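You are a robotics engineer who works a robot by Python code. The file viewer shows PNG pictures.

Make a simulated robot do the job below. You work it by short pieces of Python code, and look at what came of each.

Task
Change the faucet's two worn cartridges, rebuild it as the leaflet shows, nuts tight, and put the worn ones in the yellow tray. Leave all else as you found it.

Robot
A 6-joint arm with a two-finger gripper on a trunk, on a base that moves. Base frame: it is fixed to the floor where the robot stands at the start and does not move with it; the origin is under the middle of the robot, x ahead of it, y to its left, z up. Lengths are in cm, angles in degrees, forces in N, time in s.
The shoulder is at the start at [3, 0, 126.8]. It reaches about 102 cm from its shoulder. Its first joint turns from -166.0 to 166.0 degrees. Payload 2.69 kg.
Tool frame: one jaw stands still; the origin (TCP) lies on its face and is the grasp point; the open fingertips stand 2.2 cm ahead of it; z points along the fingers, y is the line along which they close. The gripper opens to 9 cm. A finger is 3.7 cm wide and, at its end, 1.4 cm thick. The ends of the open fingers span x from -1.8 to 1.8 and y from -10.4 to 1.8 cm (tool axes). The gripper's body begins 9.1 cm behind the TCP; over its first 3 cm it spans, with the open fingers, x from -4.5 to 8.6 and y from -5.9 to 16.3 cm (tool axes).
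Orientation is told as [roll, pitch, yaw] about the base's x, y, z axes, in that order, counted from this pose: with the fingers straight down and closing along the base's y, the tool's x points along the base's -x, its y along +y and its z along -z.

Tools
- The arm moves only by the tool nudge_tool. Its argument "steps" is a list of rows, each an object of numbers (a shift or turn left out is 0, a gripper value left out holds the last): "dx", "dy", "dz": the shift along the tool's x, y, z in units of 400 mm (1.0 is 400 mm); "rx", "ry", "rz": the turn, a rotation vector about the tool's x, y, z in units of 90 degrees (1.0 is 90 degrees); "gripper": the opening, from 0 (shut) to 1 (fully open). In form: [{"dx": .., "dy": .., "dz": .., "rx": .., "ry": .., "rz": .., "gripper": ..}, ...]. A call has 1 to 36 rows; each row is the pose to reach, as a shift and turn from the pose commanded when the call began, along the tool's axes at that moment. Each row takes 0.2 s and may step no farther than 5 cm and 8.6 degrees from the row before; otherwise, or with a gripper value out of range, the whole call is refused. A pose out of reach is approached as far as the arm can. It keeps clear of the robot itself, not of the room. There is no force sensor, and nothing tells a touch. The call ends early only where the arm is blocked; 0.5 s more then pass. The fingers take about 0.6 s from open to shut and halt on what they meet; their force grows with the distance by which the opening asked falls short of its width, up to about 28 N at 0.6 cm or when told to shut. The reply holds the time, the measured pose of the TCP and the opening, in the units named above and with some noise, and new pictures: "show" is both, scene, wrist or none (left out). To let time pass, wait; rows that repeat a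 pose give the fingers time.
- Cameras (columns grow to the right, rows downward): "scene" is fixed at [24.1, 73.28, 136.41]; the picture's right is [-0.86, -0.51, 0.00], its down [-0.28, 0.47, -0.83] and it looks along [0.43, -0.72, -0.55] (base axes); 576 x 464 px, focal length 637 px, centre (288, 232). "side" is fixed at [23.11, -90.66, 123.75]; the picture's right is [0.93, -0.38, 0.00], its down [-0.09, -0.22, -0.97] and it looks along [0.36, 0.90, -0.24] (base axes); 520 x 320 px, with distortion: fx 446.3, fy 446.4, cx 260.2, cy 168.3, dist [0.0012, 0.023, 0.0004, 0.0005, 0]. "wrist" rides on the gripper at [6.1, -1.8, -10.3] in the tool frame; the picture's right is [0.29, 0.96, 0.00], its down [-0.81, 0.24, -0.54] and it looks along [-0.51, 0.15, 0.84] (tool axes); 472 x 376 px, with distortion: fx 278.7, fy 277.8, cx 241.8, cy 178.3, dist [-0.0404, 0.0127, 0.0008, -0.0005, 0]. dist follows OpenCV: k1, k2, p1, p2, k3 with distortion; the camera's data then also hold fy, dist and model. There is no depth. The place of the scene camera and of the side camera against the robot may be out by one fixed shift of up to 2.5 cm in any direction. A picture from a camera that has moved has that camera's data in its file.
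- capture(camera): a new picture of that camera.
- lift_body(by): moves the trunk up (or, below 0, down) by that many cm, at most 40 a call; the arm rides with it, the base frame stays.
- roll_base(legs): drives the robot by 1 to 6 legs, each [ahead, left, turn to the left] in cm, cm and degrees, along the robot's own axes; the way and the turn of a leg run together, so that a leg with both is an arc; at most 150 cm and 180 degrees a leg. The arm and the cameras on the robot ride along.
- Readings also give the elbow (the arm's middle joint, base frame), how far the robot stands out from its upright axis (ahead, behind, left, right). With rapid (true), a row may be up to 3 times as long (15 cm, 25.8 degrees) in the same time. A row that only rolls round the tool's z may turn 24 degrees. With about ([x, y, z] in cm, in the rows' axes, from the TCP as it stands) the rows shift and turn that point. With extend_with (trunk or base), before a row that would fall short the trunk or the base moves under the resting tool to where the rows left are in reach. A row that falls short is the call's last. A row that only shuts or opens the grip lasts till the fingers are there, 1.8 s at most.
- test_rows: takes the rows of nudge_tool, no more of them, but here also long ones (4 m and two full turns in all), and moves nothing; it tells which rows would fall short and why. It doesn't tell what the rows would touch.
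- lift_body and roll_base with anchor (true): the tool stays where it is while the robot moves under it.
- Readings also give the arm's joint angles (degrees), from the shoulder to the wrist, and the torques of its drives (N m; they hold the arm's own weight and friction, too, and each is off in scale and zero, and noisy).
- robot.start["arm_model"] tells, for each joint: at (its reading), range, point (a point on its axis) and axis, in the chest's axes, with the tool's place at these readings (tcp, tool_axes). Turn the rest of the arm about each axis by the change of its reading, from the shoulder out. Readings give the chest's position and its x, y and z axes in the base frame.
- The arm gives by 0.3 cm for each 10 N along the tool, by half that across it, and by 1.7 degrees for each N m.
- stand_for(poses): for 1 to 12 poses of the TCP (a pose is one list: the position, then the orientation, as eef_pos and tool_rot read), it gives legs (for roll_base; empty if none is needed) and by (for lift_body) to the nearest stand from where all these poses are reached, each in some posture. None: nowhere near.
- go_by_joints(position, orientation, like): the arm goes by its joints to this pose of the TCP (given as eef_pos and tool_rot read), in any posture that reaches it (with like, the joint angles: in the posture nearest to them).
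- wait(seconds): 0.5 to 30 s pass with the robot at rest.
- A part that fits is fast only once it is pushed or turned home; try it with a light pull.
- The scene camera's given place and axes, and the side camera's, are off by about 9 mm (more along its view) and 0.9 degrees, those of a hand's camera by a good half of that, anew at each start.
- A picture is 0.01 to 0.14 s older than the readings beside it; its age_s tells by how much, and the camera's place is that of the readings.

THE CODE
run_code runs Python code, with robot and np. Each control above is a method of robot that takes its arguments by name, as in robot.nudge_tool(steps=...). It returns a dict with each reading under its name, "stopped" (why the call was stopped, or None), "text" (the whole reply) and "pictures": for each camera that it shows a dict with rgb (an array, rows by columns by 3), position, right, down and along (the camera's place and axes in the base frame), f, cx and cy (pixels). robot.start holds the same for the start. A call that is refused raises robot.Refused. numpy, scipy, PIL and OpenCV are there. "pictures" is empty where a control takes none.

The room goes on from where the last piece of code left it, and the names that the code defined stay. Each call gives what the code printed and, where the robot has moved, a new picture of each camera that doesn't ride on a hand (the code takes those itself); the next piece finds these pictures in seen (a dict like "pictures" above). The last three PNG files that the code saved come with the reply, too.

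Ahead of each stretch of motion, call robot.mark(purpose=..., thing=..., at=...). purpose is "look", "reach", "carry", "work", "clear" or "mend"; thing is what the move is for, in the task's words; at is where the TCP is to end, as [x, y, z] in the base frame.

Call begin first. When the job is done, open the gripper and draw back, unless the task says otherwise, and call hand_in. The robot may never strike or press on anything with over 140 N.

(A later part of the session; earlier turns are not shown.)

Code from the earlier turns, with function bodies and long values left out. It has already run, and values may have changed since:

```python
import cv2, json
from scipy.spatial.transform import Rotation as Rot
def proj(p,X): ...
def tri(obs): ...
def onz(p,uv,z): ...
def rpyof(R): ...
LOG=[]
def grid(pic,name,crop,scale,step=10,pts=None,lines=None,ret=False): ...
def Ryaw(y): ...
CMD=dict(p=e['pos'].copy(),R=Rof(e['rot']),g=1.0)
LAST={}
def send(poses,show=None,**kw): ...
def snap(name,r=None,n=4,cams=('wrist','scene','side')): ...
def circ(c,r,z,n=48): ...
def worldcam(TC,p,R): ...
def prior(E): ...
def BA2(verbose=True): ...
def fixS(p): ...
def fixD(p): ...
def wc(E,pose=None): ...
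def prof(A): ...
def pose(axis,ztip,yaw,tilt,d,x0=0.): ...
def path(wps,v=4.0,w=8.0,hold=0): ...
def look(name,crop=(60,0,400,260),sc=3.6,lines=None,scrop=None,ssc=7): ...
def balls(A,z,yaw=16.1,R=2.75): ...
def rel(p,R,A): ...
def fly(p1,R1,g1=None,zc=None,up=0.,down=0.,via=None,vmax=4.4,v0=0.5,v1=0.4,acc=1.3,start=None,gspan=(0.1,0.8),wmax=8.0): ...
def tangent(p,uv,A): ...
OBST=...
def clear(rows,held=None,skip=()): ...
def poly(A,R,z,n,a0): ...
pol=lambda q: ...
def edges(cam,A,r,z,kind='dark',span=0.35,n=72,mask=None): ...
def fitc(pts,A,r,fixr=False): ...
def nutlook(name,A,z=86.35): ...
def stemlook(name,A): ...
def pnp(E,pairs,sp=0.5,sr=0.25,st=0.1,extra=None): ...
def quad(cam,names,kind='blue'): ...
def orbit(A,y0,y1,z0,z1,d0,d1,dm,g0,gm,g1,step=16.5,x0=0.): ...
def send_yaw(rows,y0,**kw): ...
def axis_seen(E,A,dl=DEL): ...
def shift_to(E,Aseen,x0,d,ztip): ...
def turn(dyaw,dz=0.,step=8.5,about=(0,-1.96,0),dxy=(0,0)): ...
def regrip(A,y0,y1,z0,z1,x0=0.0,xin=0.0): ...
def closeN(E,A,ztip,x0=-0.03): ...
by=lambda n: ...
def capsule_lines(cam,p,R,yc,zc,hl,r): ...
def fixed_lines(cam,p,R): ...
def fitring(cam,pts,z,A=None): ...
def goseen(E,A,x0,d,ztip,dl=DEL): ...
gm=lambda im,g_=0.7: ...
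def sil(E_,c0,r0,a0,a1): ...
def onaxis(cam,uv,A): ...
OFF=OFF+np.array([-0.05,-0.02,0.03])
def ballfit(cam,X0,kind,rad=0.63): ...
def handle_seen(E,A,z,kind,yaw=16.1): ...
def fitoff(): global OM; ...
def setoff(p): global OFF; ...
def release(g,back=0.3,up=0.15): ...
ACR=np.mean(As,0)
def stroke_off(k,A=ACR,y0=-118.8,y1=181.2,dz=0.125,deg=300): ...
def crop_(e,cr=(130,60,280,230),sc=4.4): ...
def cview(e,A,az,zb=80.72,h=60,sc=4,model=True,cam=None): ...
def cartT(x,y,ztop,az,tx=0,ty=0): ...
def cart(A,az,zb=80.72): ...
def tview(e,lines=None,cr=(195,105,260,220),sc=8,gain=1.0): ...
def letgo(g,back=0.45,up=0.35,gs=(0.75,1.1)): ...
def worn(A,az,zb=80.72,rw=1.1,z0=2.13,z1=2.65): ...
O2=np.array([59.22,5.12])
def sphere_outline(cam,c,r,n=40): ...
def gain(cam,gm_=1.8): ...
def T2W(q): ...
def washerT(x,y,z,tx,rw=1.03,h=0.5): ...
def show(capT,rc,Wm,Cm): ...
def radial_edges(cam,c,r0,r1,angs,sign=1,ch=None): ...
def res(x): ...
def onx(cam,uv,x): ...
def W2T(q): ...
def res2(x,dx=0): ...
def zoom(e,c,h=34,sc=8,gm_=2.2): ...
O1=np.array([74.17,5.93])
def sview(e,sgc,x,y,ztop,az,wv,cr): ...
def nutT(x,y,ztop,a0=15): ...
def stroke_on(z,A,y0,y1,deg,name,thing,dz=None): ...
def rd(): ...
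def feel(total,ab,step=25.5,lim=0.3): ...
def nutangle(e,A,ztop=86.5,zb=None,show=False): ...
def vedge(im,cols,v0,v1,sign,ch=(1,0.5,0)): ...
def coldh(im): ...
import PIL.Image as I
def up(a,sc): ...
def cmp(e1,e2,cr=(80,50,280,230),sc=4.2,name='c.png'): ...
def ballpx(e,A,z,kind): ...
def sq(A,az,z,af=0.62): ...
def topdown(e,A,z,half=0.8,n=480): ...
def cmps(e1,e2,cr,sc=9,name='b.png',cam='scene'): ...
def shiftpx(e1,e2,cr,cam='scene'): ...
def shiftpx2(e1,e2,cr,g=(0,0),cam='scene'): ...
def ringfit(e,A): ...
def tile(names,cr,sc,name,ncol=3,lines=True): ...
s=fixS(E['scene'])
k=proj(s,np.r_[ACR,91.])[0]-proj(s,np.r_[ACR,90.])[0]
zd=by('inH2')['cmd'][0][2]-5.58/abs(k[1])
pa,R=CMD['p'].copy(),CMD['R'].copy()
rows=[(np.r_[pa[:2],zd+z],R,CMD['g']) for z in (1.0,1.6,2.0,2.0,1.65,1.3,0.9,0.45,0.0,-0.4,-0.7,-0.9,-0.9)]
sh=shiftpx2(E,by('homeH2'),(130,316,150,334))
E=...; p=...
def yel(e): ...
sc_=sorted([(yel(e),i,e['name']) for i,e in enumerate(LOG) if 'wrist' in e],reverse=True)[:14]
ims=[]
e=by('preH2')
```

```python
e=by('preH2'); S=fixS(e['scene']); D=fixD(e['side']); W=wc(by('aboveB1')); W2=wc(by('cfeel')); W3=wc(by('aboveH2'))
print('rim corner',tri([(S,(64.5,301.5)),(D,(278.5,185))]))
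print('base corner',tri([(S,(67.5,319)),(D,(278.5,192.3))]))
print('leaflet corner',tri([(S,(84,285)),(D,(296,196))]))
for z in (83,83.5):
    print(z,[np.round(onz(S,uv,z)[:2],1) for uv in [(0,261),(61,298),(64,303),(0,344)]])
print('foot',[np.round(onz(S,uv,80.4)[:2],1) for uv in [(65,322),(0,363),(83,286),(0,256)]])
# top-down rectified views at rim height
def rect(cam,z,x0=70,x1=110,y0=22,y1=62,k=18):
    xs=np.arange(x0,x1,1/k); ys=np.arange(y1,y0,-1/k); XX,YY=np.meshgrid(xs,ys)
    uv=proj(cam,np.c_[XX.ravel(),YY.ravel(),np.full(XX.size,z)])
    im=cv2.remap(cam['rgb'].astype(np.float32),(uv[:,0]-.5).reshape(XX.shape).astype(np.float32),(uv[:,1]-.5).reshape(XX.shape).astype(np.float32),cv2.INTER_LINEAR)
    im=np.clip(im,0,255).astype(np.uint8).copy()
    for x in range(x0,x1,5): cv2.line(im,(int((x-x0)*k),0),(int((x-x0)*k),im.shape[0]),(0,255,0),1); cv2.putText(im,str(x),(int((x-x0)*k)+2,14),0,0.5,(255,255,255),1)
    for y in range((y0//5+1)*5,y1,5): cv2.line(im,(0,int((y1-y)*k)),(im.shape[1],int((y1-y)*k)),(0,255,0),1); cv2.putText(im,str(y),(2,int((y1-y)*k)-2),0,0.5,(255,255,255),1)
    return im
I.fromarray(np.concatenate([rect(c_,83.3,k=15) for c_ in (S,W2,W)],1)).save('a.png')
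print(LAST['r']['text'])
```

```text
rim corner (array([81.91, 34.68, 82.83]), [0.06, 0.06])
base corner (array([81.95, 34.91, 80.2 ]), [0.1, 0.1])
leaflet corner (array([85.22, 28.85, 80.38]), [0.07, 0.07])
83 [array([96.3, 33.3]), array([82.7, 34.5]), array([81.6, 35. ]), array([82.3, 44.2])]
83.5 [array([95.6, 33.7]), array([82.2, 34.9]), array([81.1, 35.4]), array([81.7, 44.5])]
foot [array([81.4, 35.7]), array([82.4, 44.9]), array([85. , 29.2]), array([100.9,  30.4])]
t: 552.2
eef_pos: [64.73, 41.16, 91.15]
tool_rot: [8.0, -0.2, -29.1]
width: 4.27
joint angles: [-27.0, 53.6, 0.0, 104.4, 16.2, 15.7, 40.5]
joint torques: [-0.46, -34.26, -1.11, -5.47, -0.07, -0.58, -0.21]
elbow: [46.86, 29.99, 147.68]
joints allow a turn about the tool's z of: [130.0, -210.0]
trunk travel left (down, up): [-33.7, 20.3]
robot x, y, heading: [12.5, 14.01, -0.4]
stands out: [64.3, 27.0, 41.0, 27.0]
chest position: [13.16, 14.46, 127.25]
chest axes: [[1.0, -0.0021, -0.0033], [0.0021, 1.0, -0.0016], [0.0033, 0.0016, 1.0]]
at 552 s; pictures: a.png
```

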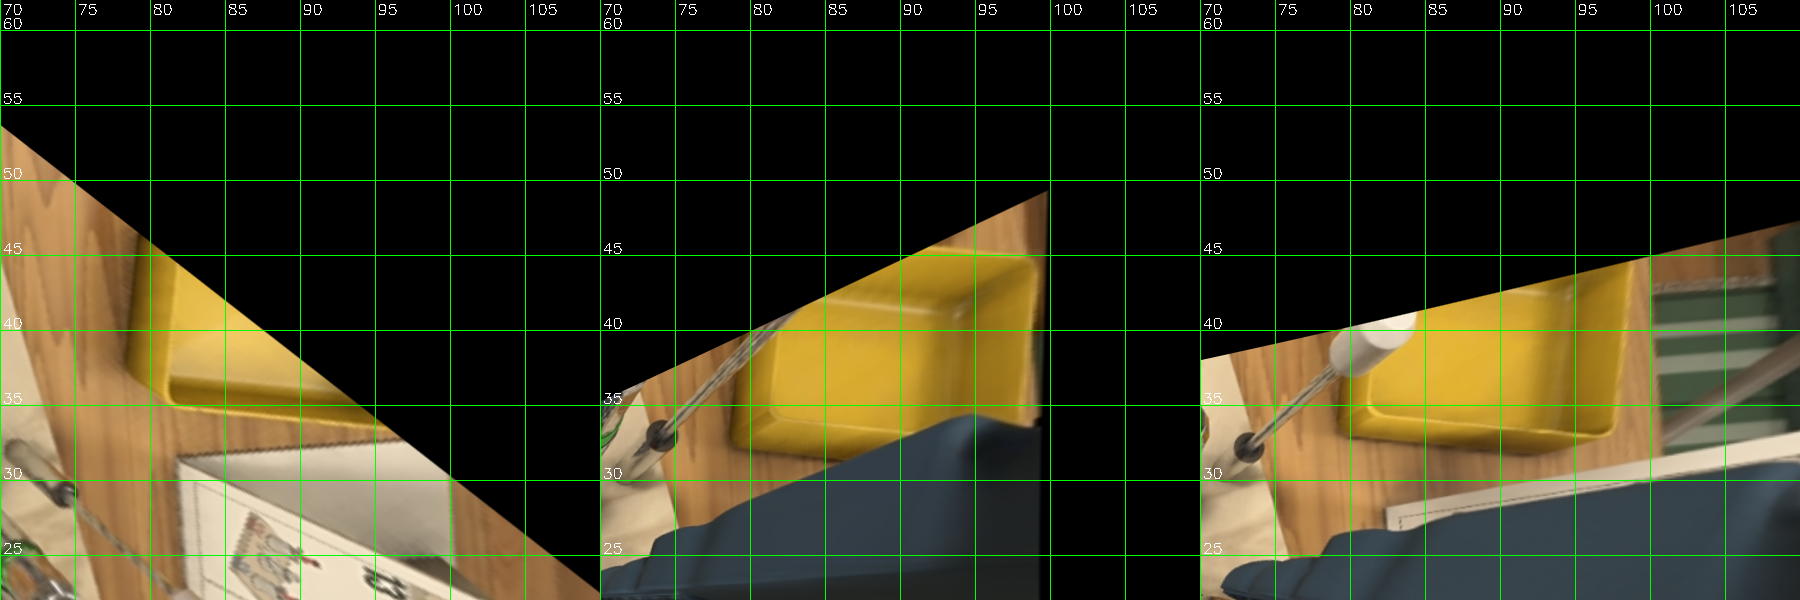

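```python
def test(poses):
    rows=[]
    for p,R,g in poses:
        d=CMD['R'].T@(p-CMD['p'])/40.; w=Rot.from_matrix(CMD['R'].T@R).as_rotvec(degrees=True)/90.
        rows.append(dict(dx=float(d[0]),dy=float(d[1]),dz=float(d[2]),rx=float(w[0]),ry=float(w[1]),rz=float(w[2])))
    return robot.test_rows(steps=rows)['text']
for A in [(86,38.5),(86.5,43),(89.5,38.5),(91,40)]:
    p,R=pose(A,83.0,-45,0,0.5); print(A,test([(p+[0,0,10],R,0),(p,R,0)]))
e=by('preH2'); S=fixS(e['scene']); D=fixD(e['side'])
L=cart(O1,-50)+cart(O2,-45)
grid(S,'a.png',(225,180,350,265),12,10,lines=[proj(S,l) for l in L]); grid(D,'b.png',(225,190,315,245),14,10,lines=[proj(D,l) for l in L])
for n in ['preC','gripC','O1down','O1down2','O1free','O2down','O2free','preNB','gripNB']:
    e=by(n); print(n,prior(e)[0],rpyof(prior(e)[1]),e['width'])
print(O1,O2)
```

```text
(86, 38.5) every row is in reach
(86.5, 43) would fall short: row 2 (row 2: the arm is stretched; short by 1.0 cm and 0.0 degrees; the last pose is in reach with the trunk moved by -5.0 cm; with extend_with the robot looks for a place from which the rows are in reach)
(89.5, 38.5) would fall short: row 2 (row 2: the arm is stretched; short by 7.8 cm and 0.0 degrees; the last pose is in reach with the trunk moved by -10.0 cm; with extend_with the robot looks for a place from which the rows are in reach)
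(91, 40) would fall short: row 1, 2 (row 1: the arm is stretched; short by 1.9 cm and 1.0 degrees; no clear posture reaches the last pose from here; it does with the base 10.0 cm ahead and 0.0 to the left; it does with the tool turned by [21.0, -21.0, 0.0] degrees about the base axes; with extend_with the robot looks for a place from which the rows are in reach)
preC [69.3  20.31 88.48] [-0.04 -0.02 16.61] 1.56
gripC [69.32 20.25 88.49] [-0.18  0.16 16.53] 0.85
O1down [74.58  6.35 85.96] [  0.04  -0.06 -44.76] 0.85
O1down2 [74.52  6.26 85.62] [  0.06   0.01 -44.87] 0.85
O1free [74.84  6.7  85.68] [ -0.1   0.1 -44.8] 1.96
O2down [59.65  5.49 85.73] [ -0.02  -0.21 -44.68] 0.85
O2free [59.81  5.92 85.9 ] [ -0.06   0.05 -45.15] 1.96
preNB [64.45  5.76 85.44] [ 0.18  0.31 15.14] 1.96
gripNB [64.54  5.25 85.38] [ 0.13  0.06 15.23] 0.85
[74.17  5.93] [59.22  5.12]
at 552 s; pictures: scene, side, a.png, b.png
```

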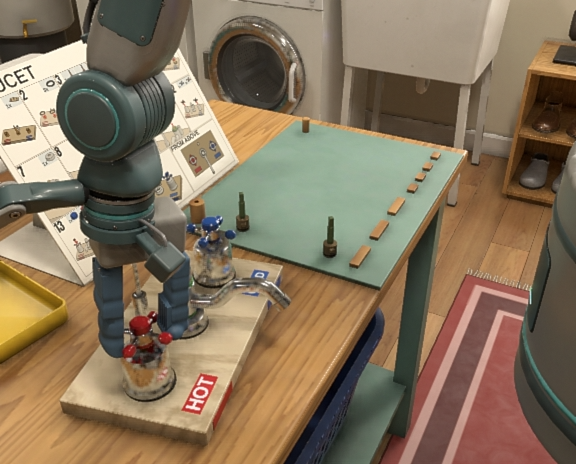

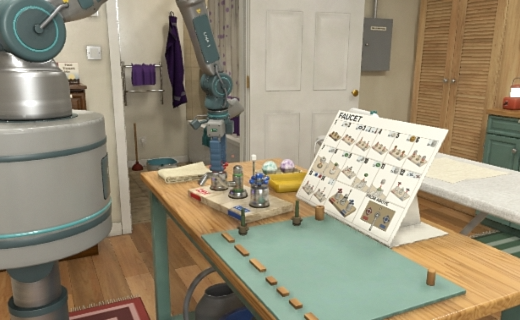

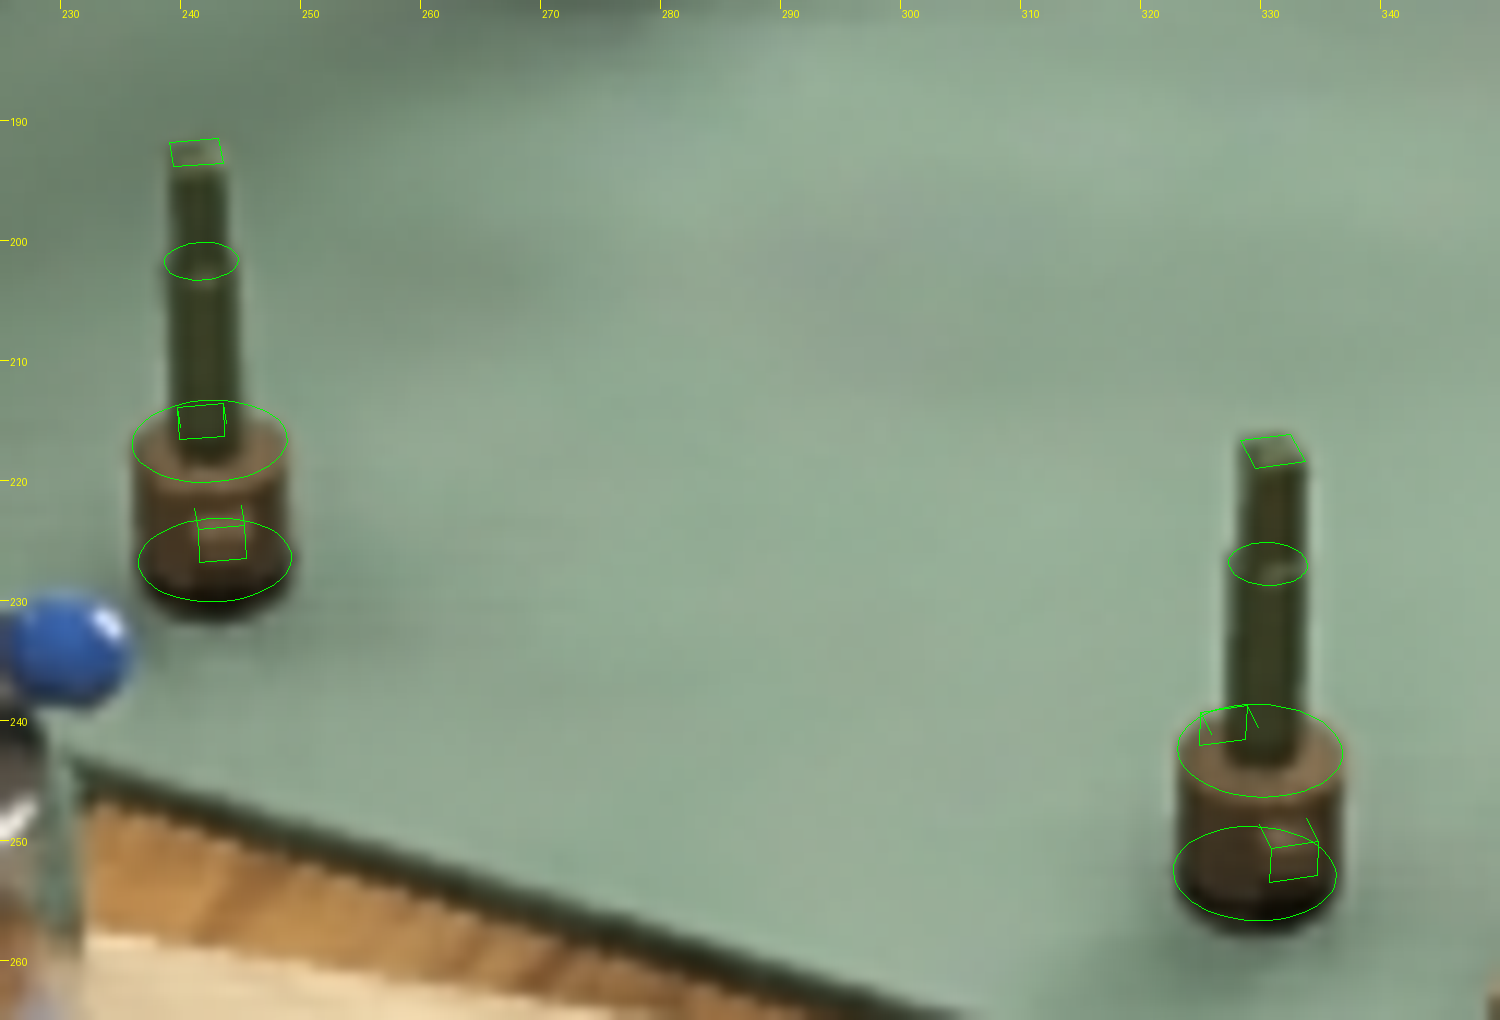

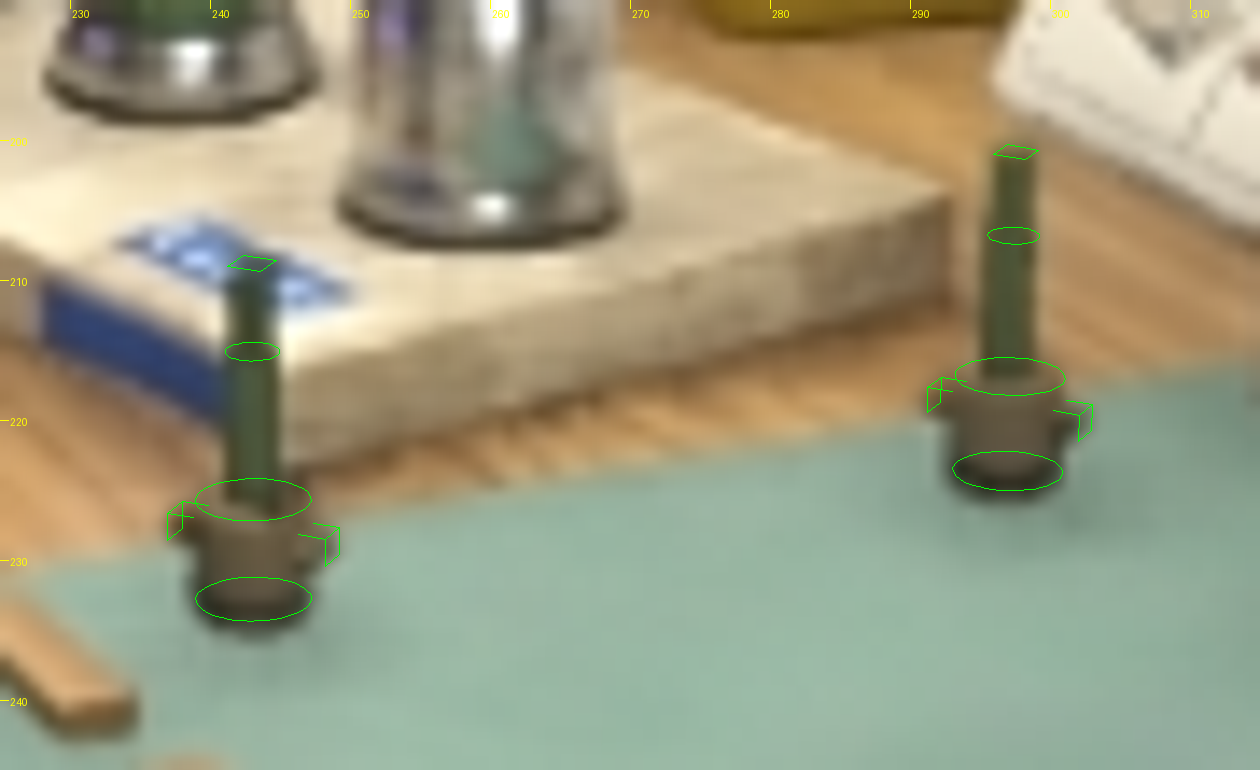

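```python
def poseL(axis,ztip,yaw,lean,d,x0=0.3):
    Ry=Ryaw(yaw); R=Ry@Rot.from_euler('y',-lean,degrees=True).as_matrix()
    tip=np.array([axis[0],axis[1],ztip])+Ry@np.array([-x0,d,0]); return tip-R@np.array([0,0,2.2]),R
YT,LT=-10.,14.
T1=np.array([89.5,41.5]); T2=np.array([86.0,38.3])
for A in [T1,T1+[2,0.7],T1+[3.5,1.2],T2]:
    p,R=poseL(A,83.5,YT,LT,0.5); print(A,R[:,2],test([(p+[0,0,10],R,0),(p,R,0)]))
OBST['handleR']=(ACR[0],ACR[1],3.4,91.2); OBST['O1']=(O1[0],O1[1],1.6,87.2); OBST['O2']=(O2[0],O2[1],1.6,87.2)
pa,R=CMD['p'].copy(),CMD['R'].copy(); y=R[:,1]*[1,1,0]; y/=np.linalg.norm(y)
pn=np.r_[pa[:2],zd-0.12]
rel_rows=[(np.r_[pa[:2],zd-0.35],R,3.2/9),(np.r_[pa[:2],zd-0.35],R,3.2/9),(pn,R,4.4/9),(pn+y*0.1,R,5.0/9),(pn+y*0.6+[0,0,0.2],R,5.6/9)]
setoff(O2)
p1,R1=poseL(O2,83.9,YT,LT,1.15)
rows=fly(p1,R1,g1=2.3,zc=96.6,up=3.4,down=4.2,start=rel_rows[-1],v0=0.7,gspan=(0.15,0.8))
print(np.array([np.r_[r_[0]+OFF,r_[2]*9] for r_ in rows]))
print(clear(rows,skip=('O2','bellR','valveR','nutR','stemR','handleR')))
print(test(rows))
```

```text
[89.5 41.5] [ 0.24 -0.04 -0.97] every row is in reach
[91.5 42.2] [ 0.24 -0.04 -0.97] every row is in reach
[93.  42.7] [ 0.24 -0.04 -0.97] would fall short: row 2 (row 2: the arm is stretched; short by 3.7 cm and 0.0 degrees; the last pose is in reach with the trunk moved by -5.0 cm; with extend_with the robot looks for a place from which the rows are in reach)
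[86.  38.3] [ 0.24 -0.04 -0.97] every row is in reach
[[65.   41.48 92.07  5.6 ]
 [65.   41.48 93.21  5.6 ]
 [65.   41.47 94.68  5.6 ]
 [64.54 38.72 96.45  5.6 ]
 [63.85 34.55 96.6   5.55]
 [63.16 30.37 96.6   4.98]
 [62.47 26.19 96.6   4.36]
 [61.79 22.01 96.6   3.71]
 [61.1  17.84 96.6   3.07]
 [60.41 13.67 96.32  2.46]
 [59.75  9.65 95.21  2.3 ]
 [59.27  6.79 92.56  2.3 ]
 [59.19  6.29 89.86  2.3 ]
 [59.19  6.29 88.45  2.3 ]
 [59.19  6.29 87.34  2.3 ]
 [59.19  6.29 86.54  2.3 ]
 [59.19  6.29 86.03  2.3 ]]
rows 17 gaps {'col': 2.5, 'sp2': 2.5, 'sp3': 2.6}
2.5207905102393173
would fall short: row 10, 11, 12, 13, 14, 15, 16, 17 (row 10: the arm can't take that pose from this posture; short by 0.7 cm and 1.0 degrees; another posture of the arm reaches the last pose; with extend_with the robot looks for a place from which the rows are in reach)
at 552 s; pictures: scene, side
```

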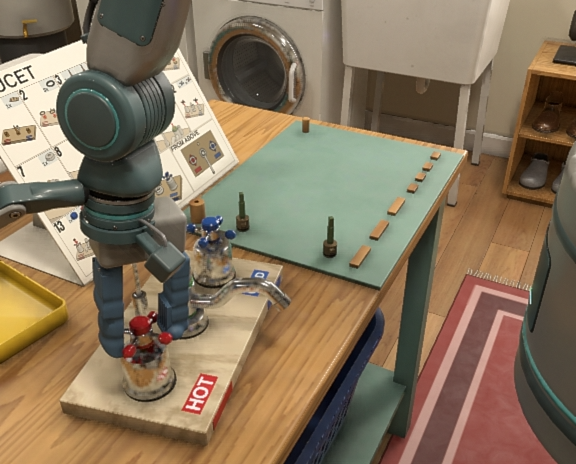

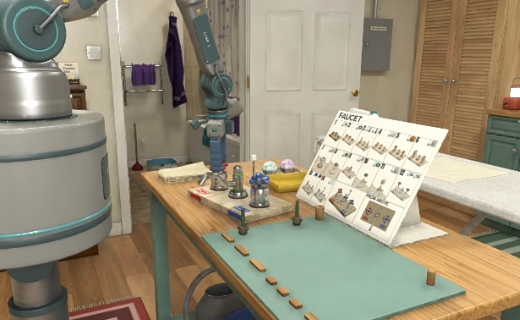

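```python
def P(A,z,yaw,lean): 
    p,R=poseL(A,z,yaw,lean,0.5); return (p,R,0)
for L1,L2,Y in [(14,5,-10),(12,5,-10),(12,6,-25)]:
    seq=[(CMD['p']+[0,0,6],CMD['R'],0),P(O1,95,Y,L1),P(O1,83.7,Y,L1),P(O1,94,Y,L1),P(T1+[1.2,0.4],94,Y,L1),P(T1+[1.2,0.4],83.5,Y,L1),P(T1,94,Y,L1),P(O2,94,Y,L2),P(O2,83.7,Y,L2),P(O2,97,Y,L2),P(T2+[1.5,0.5],97,Y,L2),P(T2+[1.5,0.5],83.5,Y,L2)]
    print(L1,L2,Y,test(seq))
for n in ['O1free','O2free','preH1','aboveH2','preNB']: print(n,by(n)['q'])
```

```text
14 5 -10 every row is in reach
12 5 -10 every row is in reach
12 6 -25 would fall short: row 10 (row 10: the arm can't take that pose from this posture; short by 10.7 cm and 0.0 degrees; another posture of the arm reaches the last pose; with extend_with the robot looks for a place from which the rows are in reach)
O1free [7.2, 64.8, 0.0, 87.2, -0.1, 27.9, 37.7]
O2free [10.5, 56.2, 0.0, 116.4, -0.6, 7.2, 35.1]
preH1 [16.8, 71.3, 0.0, 75.5, 14.5, 32.1, -0.3]
aboveH2 [-26.8, 51.3, 0.0, 105.1, 15.2, 17.4, 41.3]
preNB [9.7, 58.7, 0.0, 107.8, -0.1, 13.6, -24.8]
at 552 s; pictures: scene, side
```

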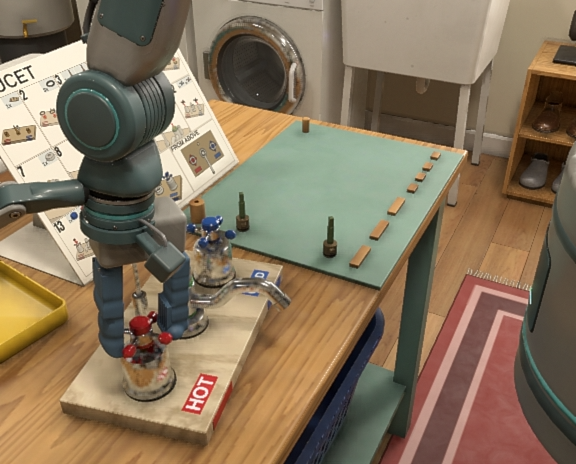

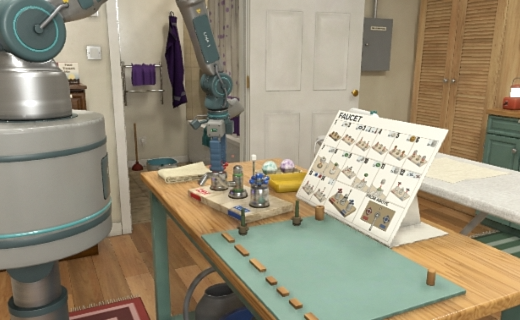

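```python
LT=13.; T1=np.array([89.3,41.3]); T2=np.array([85.4,37.8])
setoff(O1)
p1,R1=poseL(O1,83.9,YT,LT,1.15)
rows=fly(p1,R1,g1=2.3,zc=98.2,up=3.4,down=4.2,start=rel_rows[-1],v0=0.7,gspan=(0.15,0.8))
print(np.array([np.r_[r_[0]+OFF,r_[2]*9] for r_ in rows]))
gap=clear(rows,skip=('O1','bellR','valveR','nutR','stemR','handleR')); t_=test(rows); print(t_)
if gap>1.5 and t_.startswith('every'):
    send(rel_rows[:2])
    robot.mark(purpose='clear',thing='hot handle',at=[float(x) for x in rows[2][0]+OFF])
    send(rel_rows[2:]+rows[:3])
    robot.mark(purpose='reach',thing='worn cartridge',at=[float(x) for x in p1])
    r=send(rows[3:])
    E=look('preO1',crop=(170,60,300,220),sc=6.5,lines=cart(O1,-50),scrop=(205,150,285,245),ssc=10)
    print(rel(*prior(E),O1))
    print('hot cap',shiftpx2(E,by('rolled'),(130,316,150,334)))
    cmps(E,by('rolled'),(100,300,190,405),sc=8.5,name='c.png')
```

```text
[[64.95 41.51 92.02  5.6 ]
 [64.95 41.51 93.2   5.6 ]
 [64.95 41.49 94.87  5.6 ]
 [65.61 39.03 97.4   5.6 ]
 [66.72 34.91 98.14  5.52]
 [67.84 30.71 98.2   4.96]
 [68.97 26.52 98.2   4.35]
 [70.09 22.32 98.2   3.72]
 [71.22 18.12 98.19  3.09]
 [72.34 13.95 97.77  2.49]
 [73.39 10.05 96.25  2.3 ]
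 [74.06  7.54 93.05  2.3 ]
 [74.18  7.1  90.02  2.3 ]
 [74.18  7.1  88.55  2.3 ]
 [74.18  7.1  87.4   2.3 ]
 [74.18  7.1  86.56  2.3 ]
 [74.18  7.1  86.04  2.3 ]]
rows 17 gaps {'knob': 2.1}
every row is in reach
preO1 t 558.2 tool [74.11  7.07 85.92] [ -0.06 -12.96  -9.92] cmd+off [74.18  7.1  86.04] [ -0. -13. -10.] d [-0.07 -0.03 -0.12] w 2.31 tq [-0.2, -35.52, -0.21, -5.53, -0.02, -0.7, -0.21]
{'x0': np.float64(0.24), 'd': np.float64(1.11), 'ztip': np.float64(83.78), 'rpy': array([ -0.06, -12.96,  -9.92])}
hot cap [ 0.07 -0.08  0.98]
at 558 s; pictures: scene, side, a.png, b.png, c.png
```

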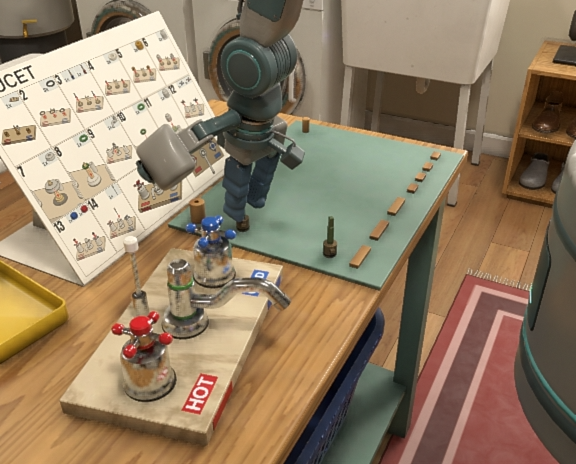

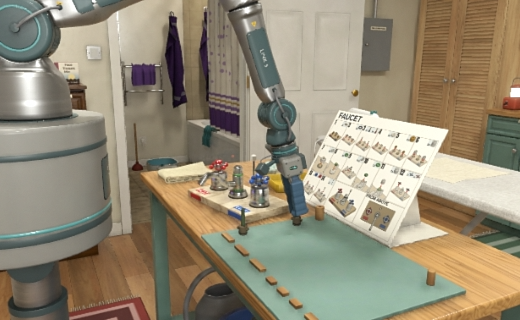

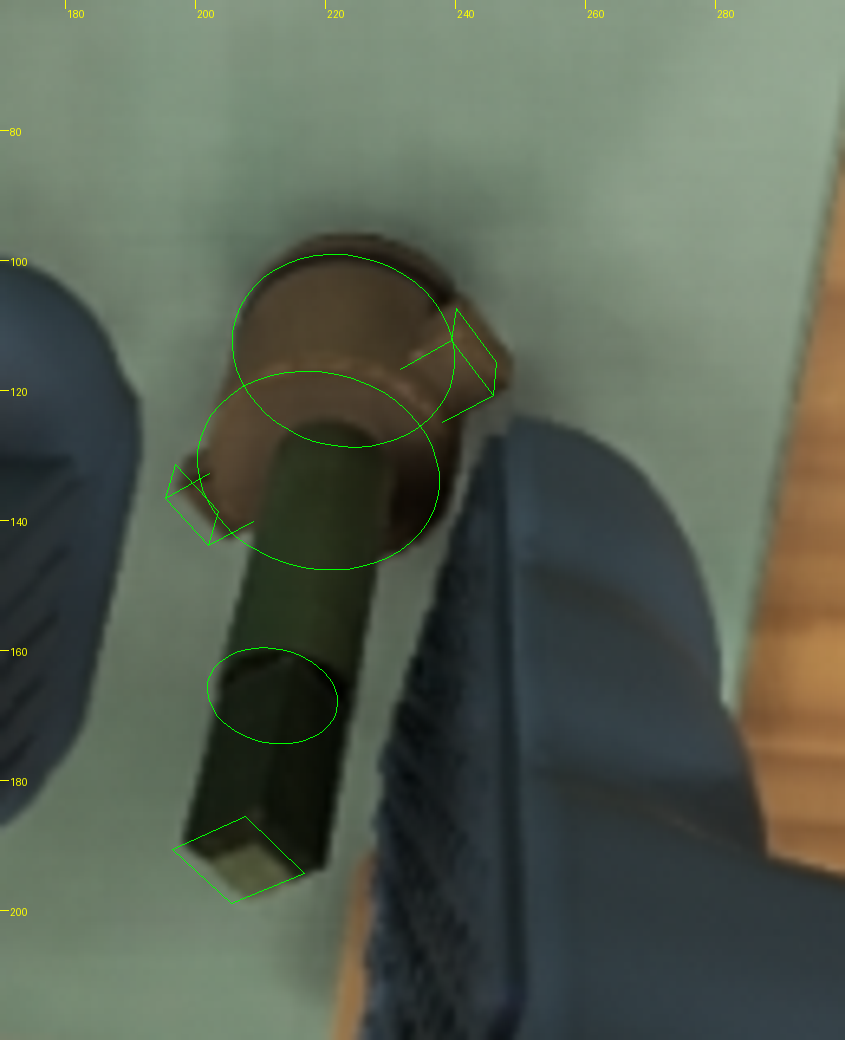

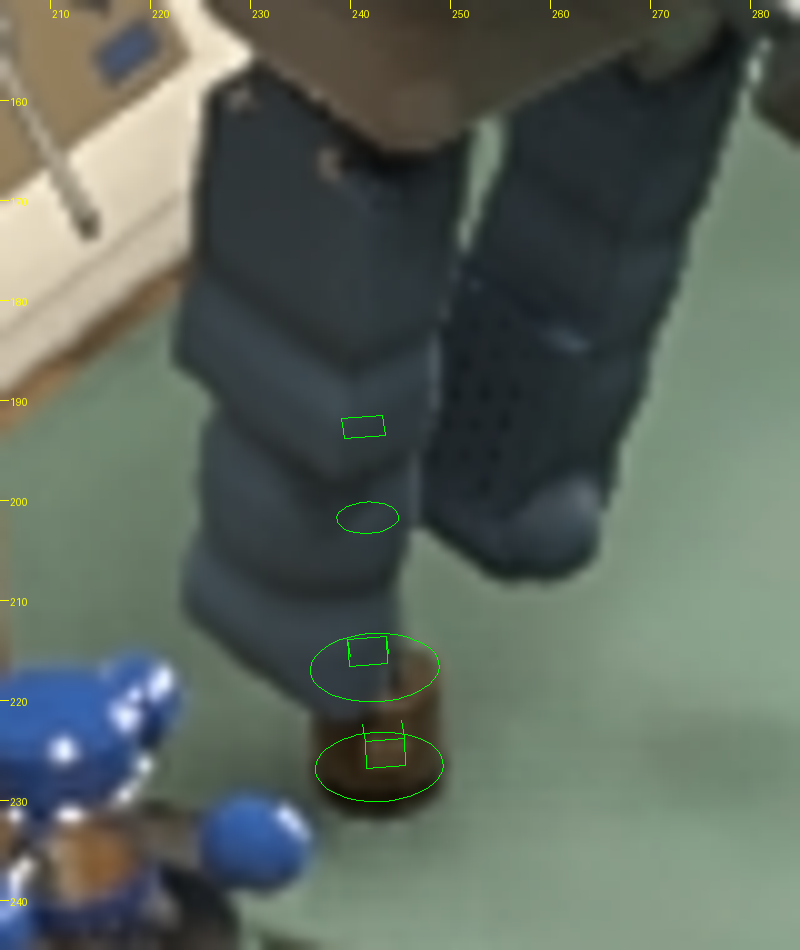

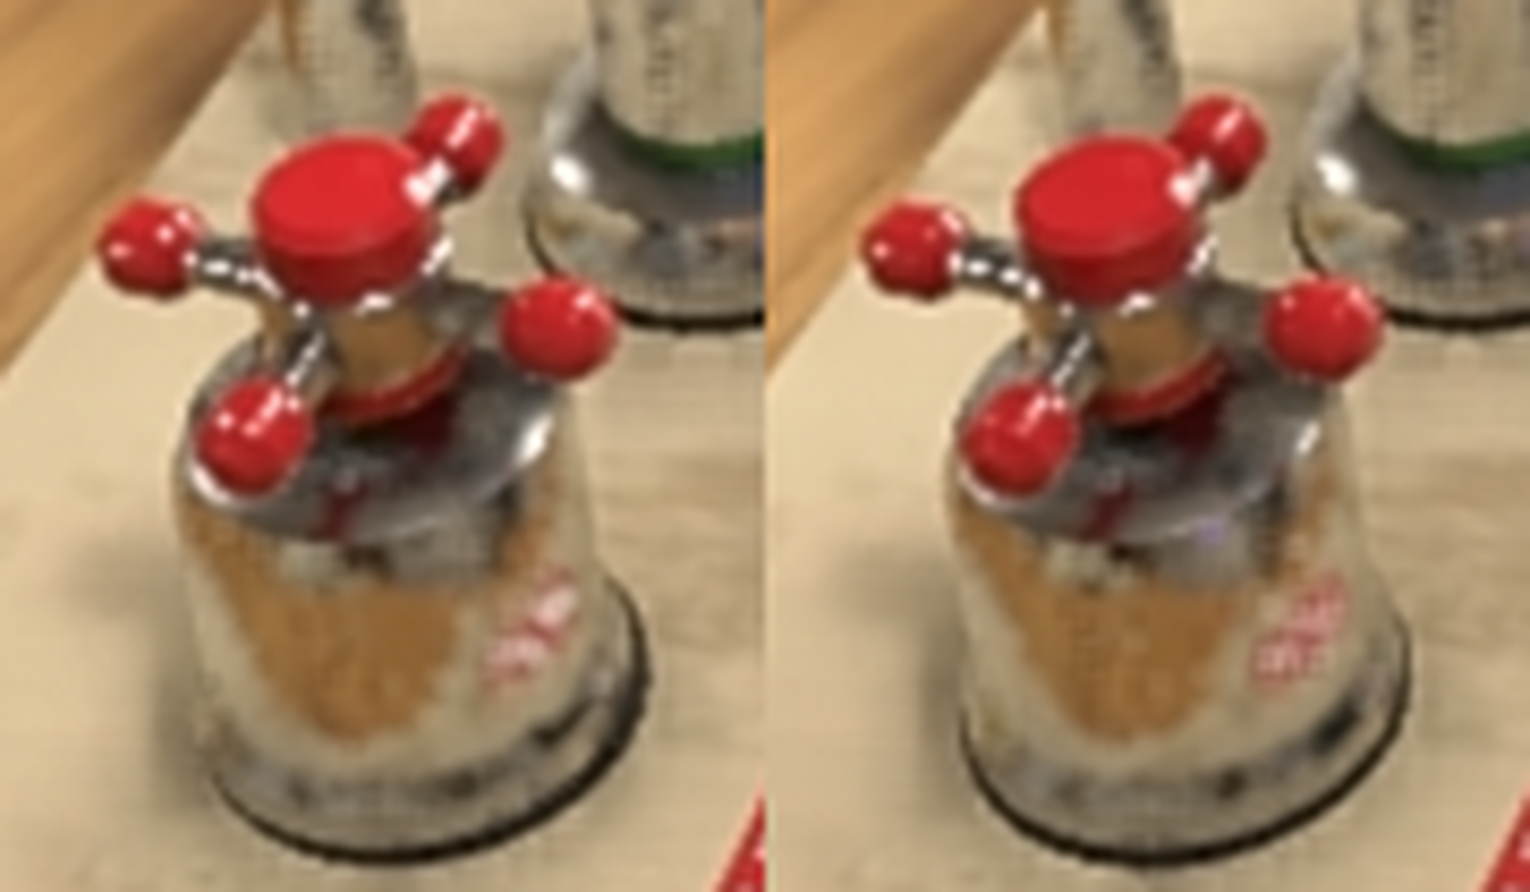

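```python
pa,R=CMD['p'].copy(),CMD['R'].copy()
dv=Ryaw(YT)@np.array([0,-0.46,0])+[0,0,-0.1]
r=send([(pa+dv*0.6,R,1.8/9),(pa+dv,R,1.4/9),(pa+dv,R,1.05/9),(pa+dv,R,0.4/9),(pa+dv,R,0.4/9)])
E=look('gripO1',crop=(170,60,300,220),sc=6.5,lines=cart(O1,-50),scrop=(205,150,285,245),ssc=10)
print(rel(*prior(E),O1))
p,Rr=prior(E); held=Rr.T@(np.r_[O1,80.72]-p); print('bottom in tool',held)
setoff(T1); print(OFF)
p1,R1=poseL(T1,84.6,YT,LT,0.55)
rows=fly(p1,R1,zc=94.0,up=3.0,down=2.5,via=[(79.8,24,94.0)],v1=0.35)
print(np.array([r_[0]+OFF for r_ in rows]))
print(clear(rows,held=(tuple(held),1.6),skip=('O1',)),test(rows))
```

```text
gripO1 t 559.9 tool [74.11  6.7  86.  ] [  0.   -12.77 -10.11] cmd+off [74.1   6.64 85.94] [ -0. -13. -10.] d [0.02 0.06 0.05] w 0.88 tq [-1.1, -33.84, -0.43, -5.55, -0.13, -0.6, -0.11]
{'x0': np.float64(0.29), 'd': np.float64(0.75), 'ztip': np.float64(83.85), 'rpy': array([  0.  , -12.77, -10.11])}
bottom in tool [ 0.98 -0.75  5.19]
[-0.18  0.23 -0.21]
[[74.05  6.8  86.37]
 [74.05  6.8  87.34]
 [74.05  6.8  88.63]
 [74.4   7.83 91.73]
 [75.58 11.38 93.61]
 [76.93 15.42 94.  ]
 [78.38 19.46 94.  ]
 [79.98 23.44 94.  ]
 [81.73 27.36 94.  ]
 [83.61 31.22 94.  ]
 [85.6  35.02 93.93]
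 [87.55 38.73 93.21]
 [88.91 41.32 91.32]
 [89.2  41.88 89.04]
 [89.2  41.88 87.97]
 [89.2  41.88 87.2 ]
 [89.2  41.88 86.74]]
rows 17 gaps {}
3.629254083047468 every row is in reach
at 560 s; pictures: scene, side, a.png, b.png
```

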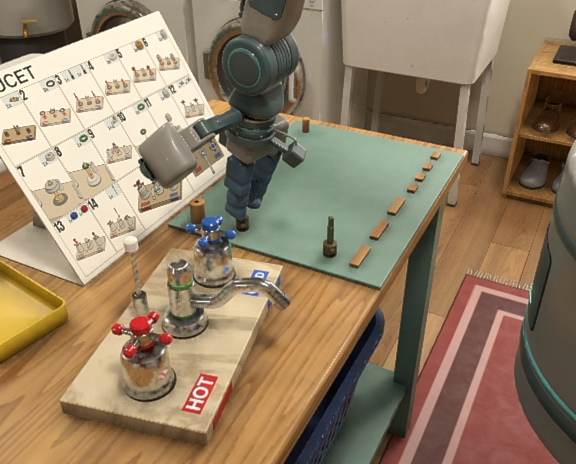

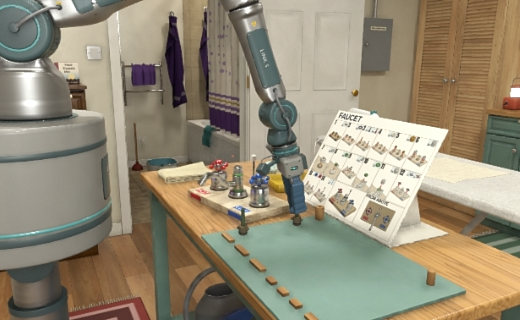

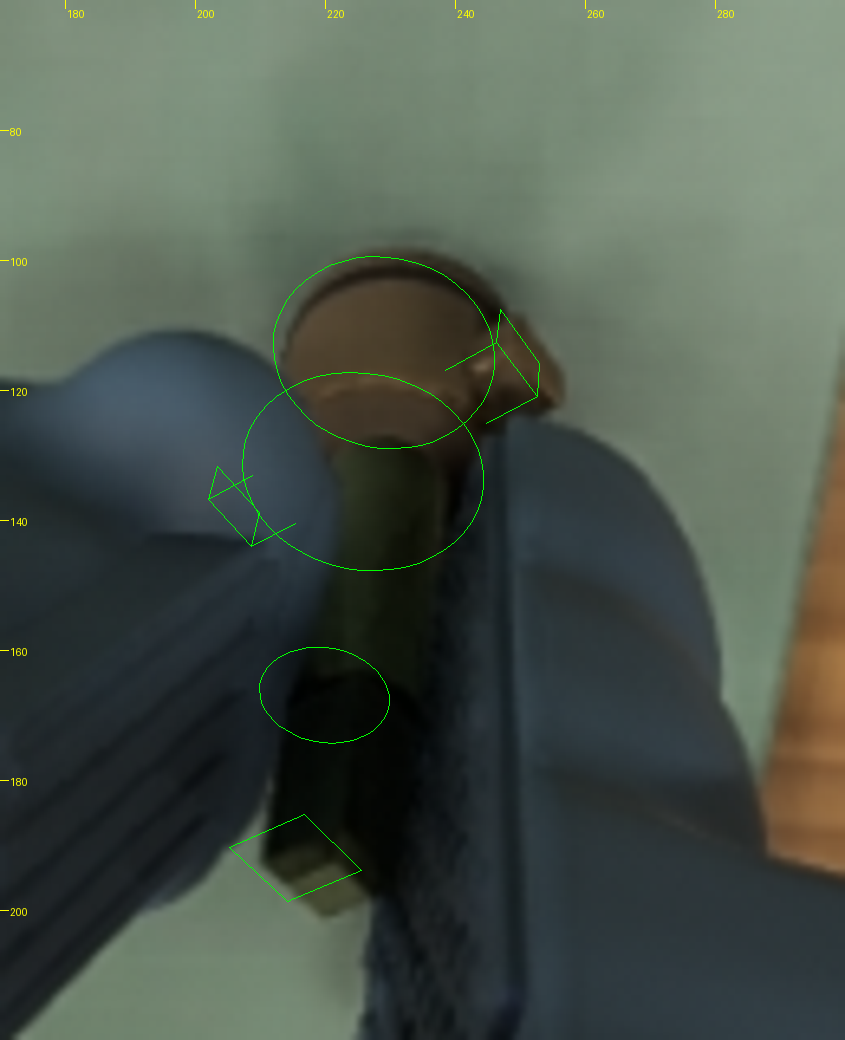

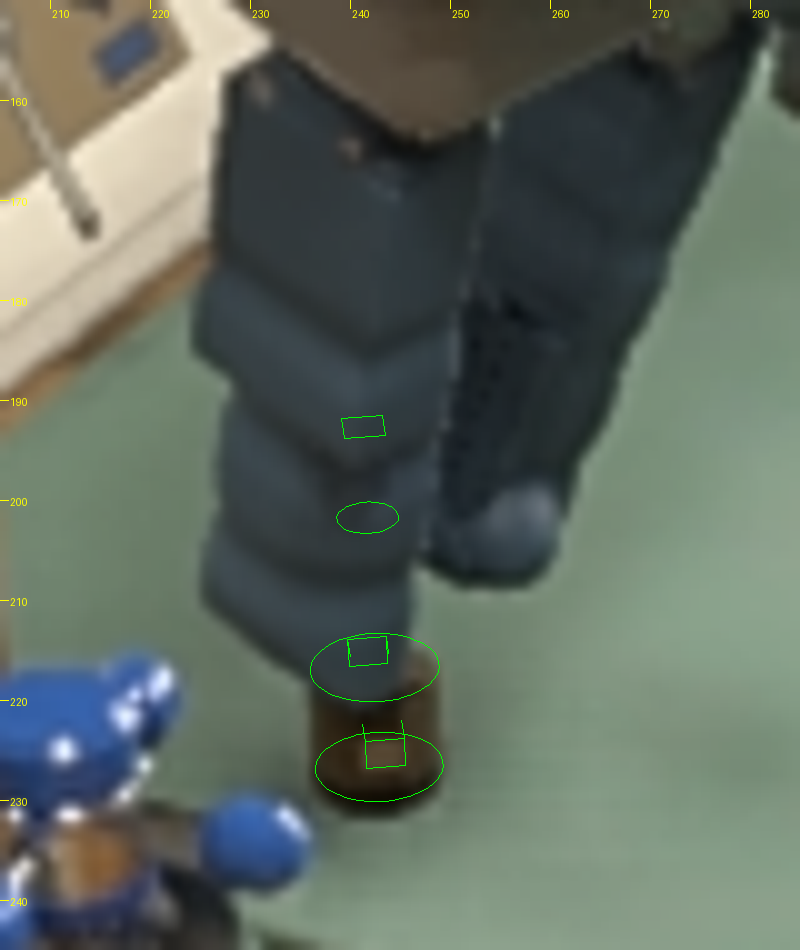

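```python
robot.mark(purpose='carry',thing='worn cartridge',at=[float(x) for x in p1-[0,0,1.0]])
r=send(rows)
E=look('aboveT1',crop=(0,0,472,376),sc=2.4,scrop=(0,220,130,380),ssc=6)
grid(fixD(E['side']),'c.png',(250,140,330,210),13,10)
print(E['q'])
```

```text
aboveT1 t 564.4 tool [89.37 41.66 87.09] [ -0.07 -12.65  -9.9 ] cmd+off [89.2  41.88 86.74] [  0. -13. -10.] d [ 0.16 -0.22  0.34] w 0.88 tq [-0.06, -42.52, -0.04, -9.94, -0.11, -0.48, -0.18]
[-22.6, 82.1, 0.0, 42.7, -9.8, 44.6, 38.9]
at 564 s; pictures: scene, side, a.png, b.png, c.png
```

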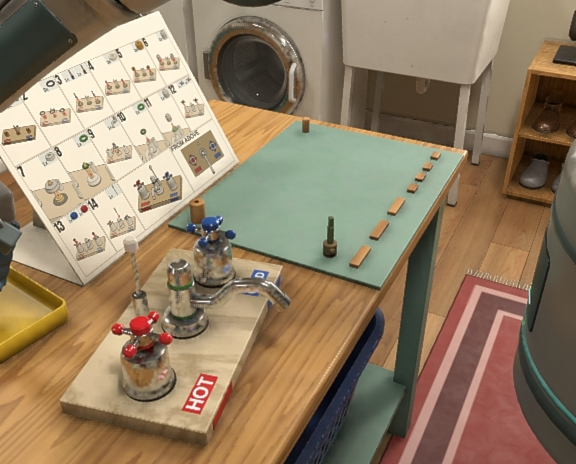

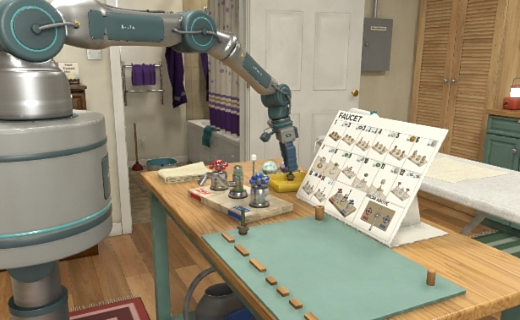

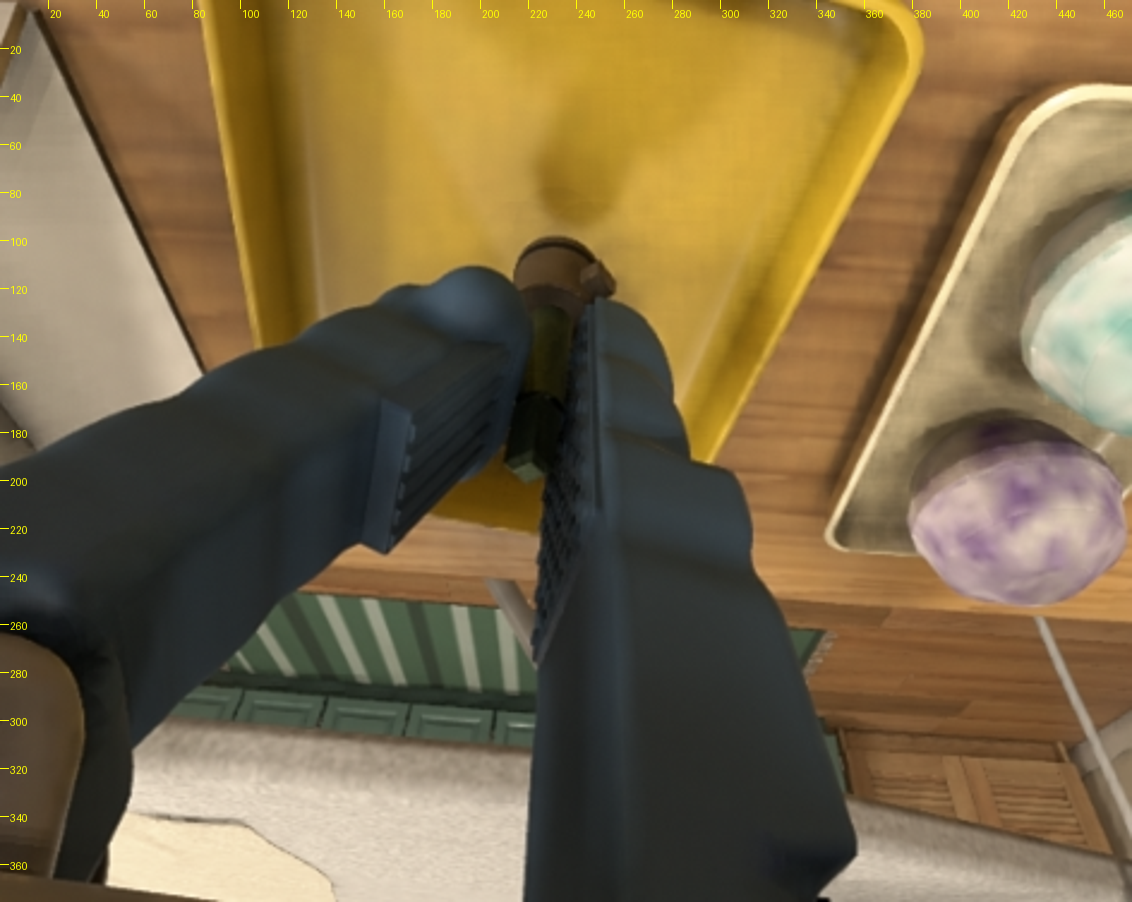

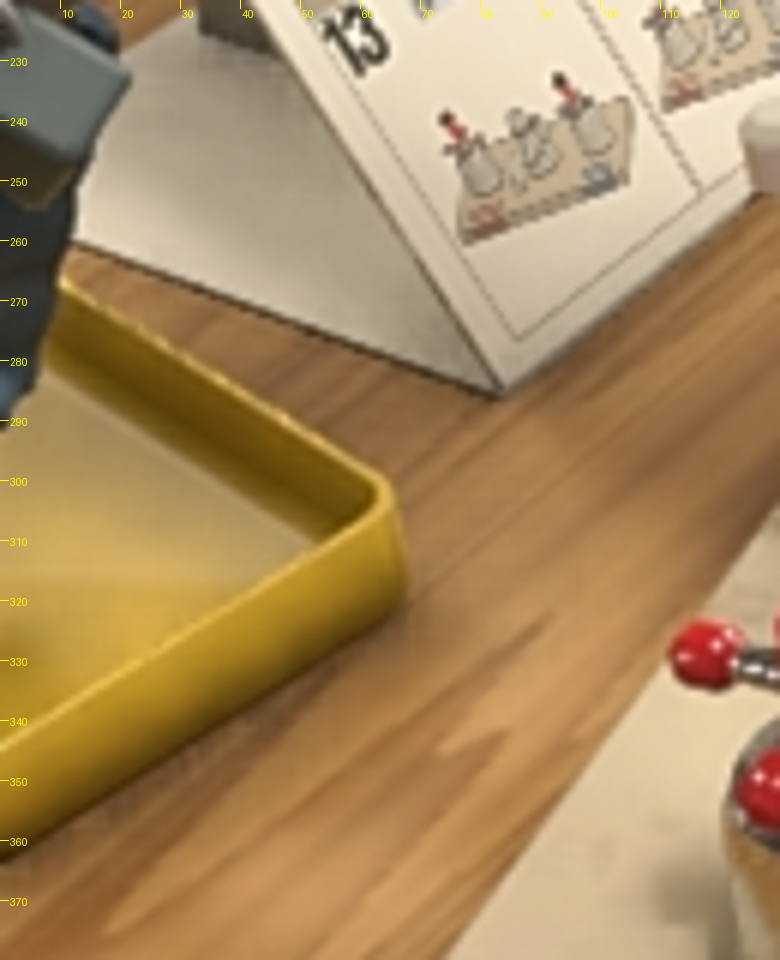

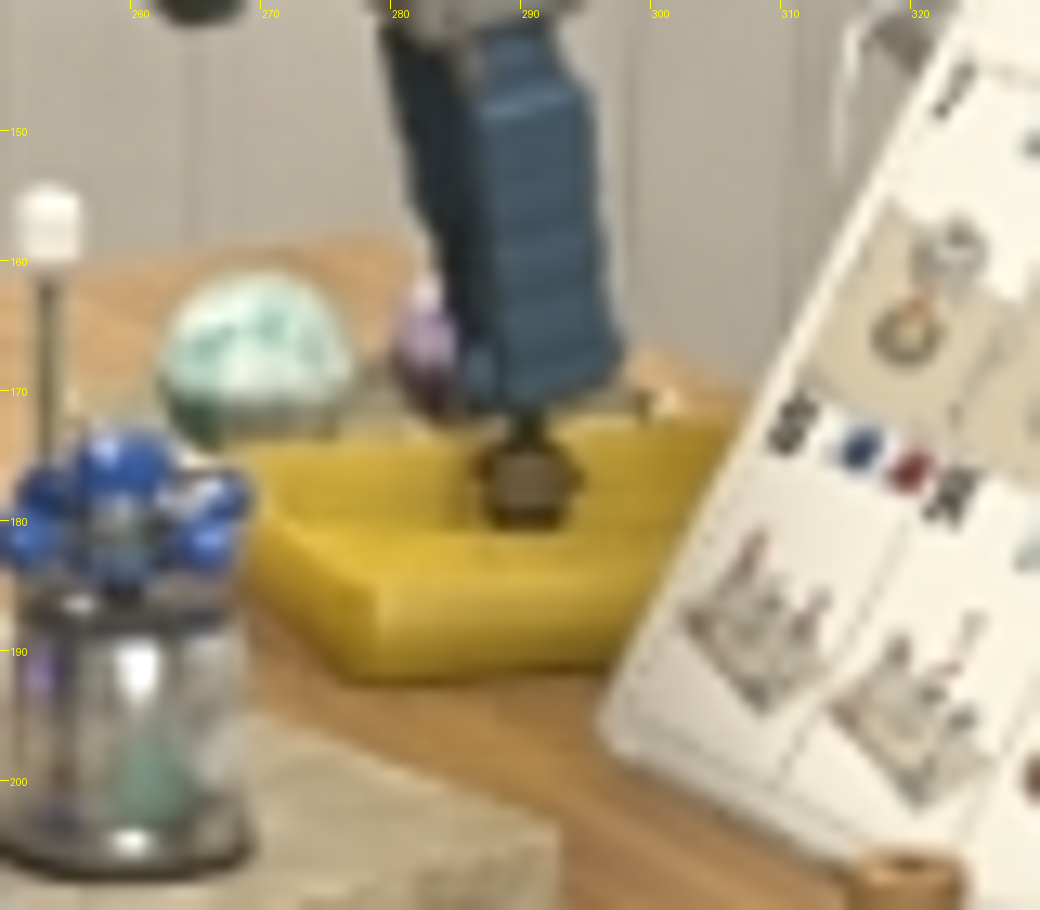

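```python
p,Rr=prior(E); b=p+Rr@np.array([0.98,-0.55,5.12]); w=wc(E); print(b)
for zf in (80.3,80.5,80.7,80.9):
    c_=proj(w,circ(b[:2],1.05,2*zf-b[2])); print(zf,c_.mean(0),c_[:,1].max())
pa,R=CMD['p'].copy(),CMD['R'].copy()
r=send([(pa+[0,0,-z],R,CMD['g']) for z in (0.5,0.9,1.15,1.3)])
E=look('downT1',crop=(170,40,300,220),sc=6,scrop=(0,220,130,380),ssc=6)
p,Rr=prior(E); b=p+Rr@np.array([0.98,-0.55,5.12]); print(b)
cmp(E,by('aboveT1'),cr=(190,50,290,210),sc=6)
```

```text
[89.43 41.08 81.88]
80.3 [236.79  88.51] 102.43155139391004
80.5 [236.34  91.33] 105.36452878654748
80.7 [235.87  94.25] 108.38776069281407
80.9 [235.38  97.25] 111.50540002165934
downT1 t 565.4 tool [89.35 41.83 85.61] [ -0.1  -12.74 -10.04] cmd+off [89.2  41.88 85.44] [  0. -13. -10.] d [ 0.15 -0.04  0.17] w 0.88 tq [-0.51, -42.74, 0.05, -9.87, -0.12, -0.63, -0.23]
[89.42 41.25 80.4 ]
at 565 s; pictures: scene, side, a.png, b.png, c.png
```

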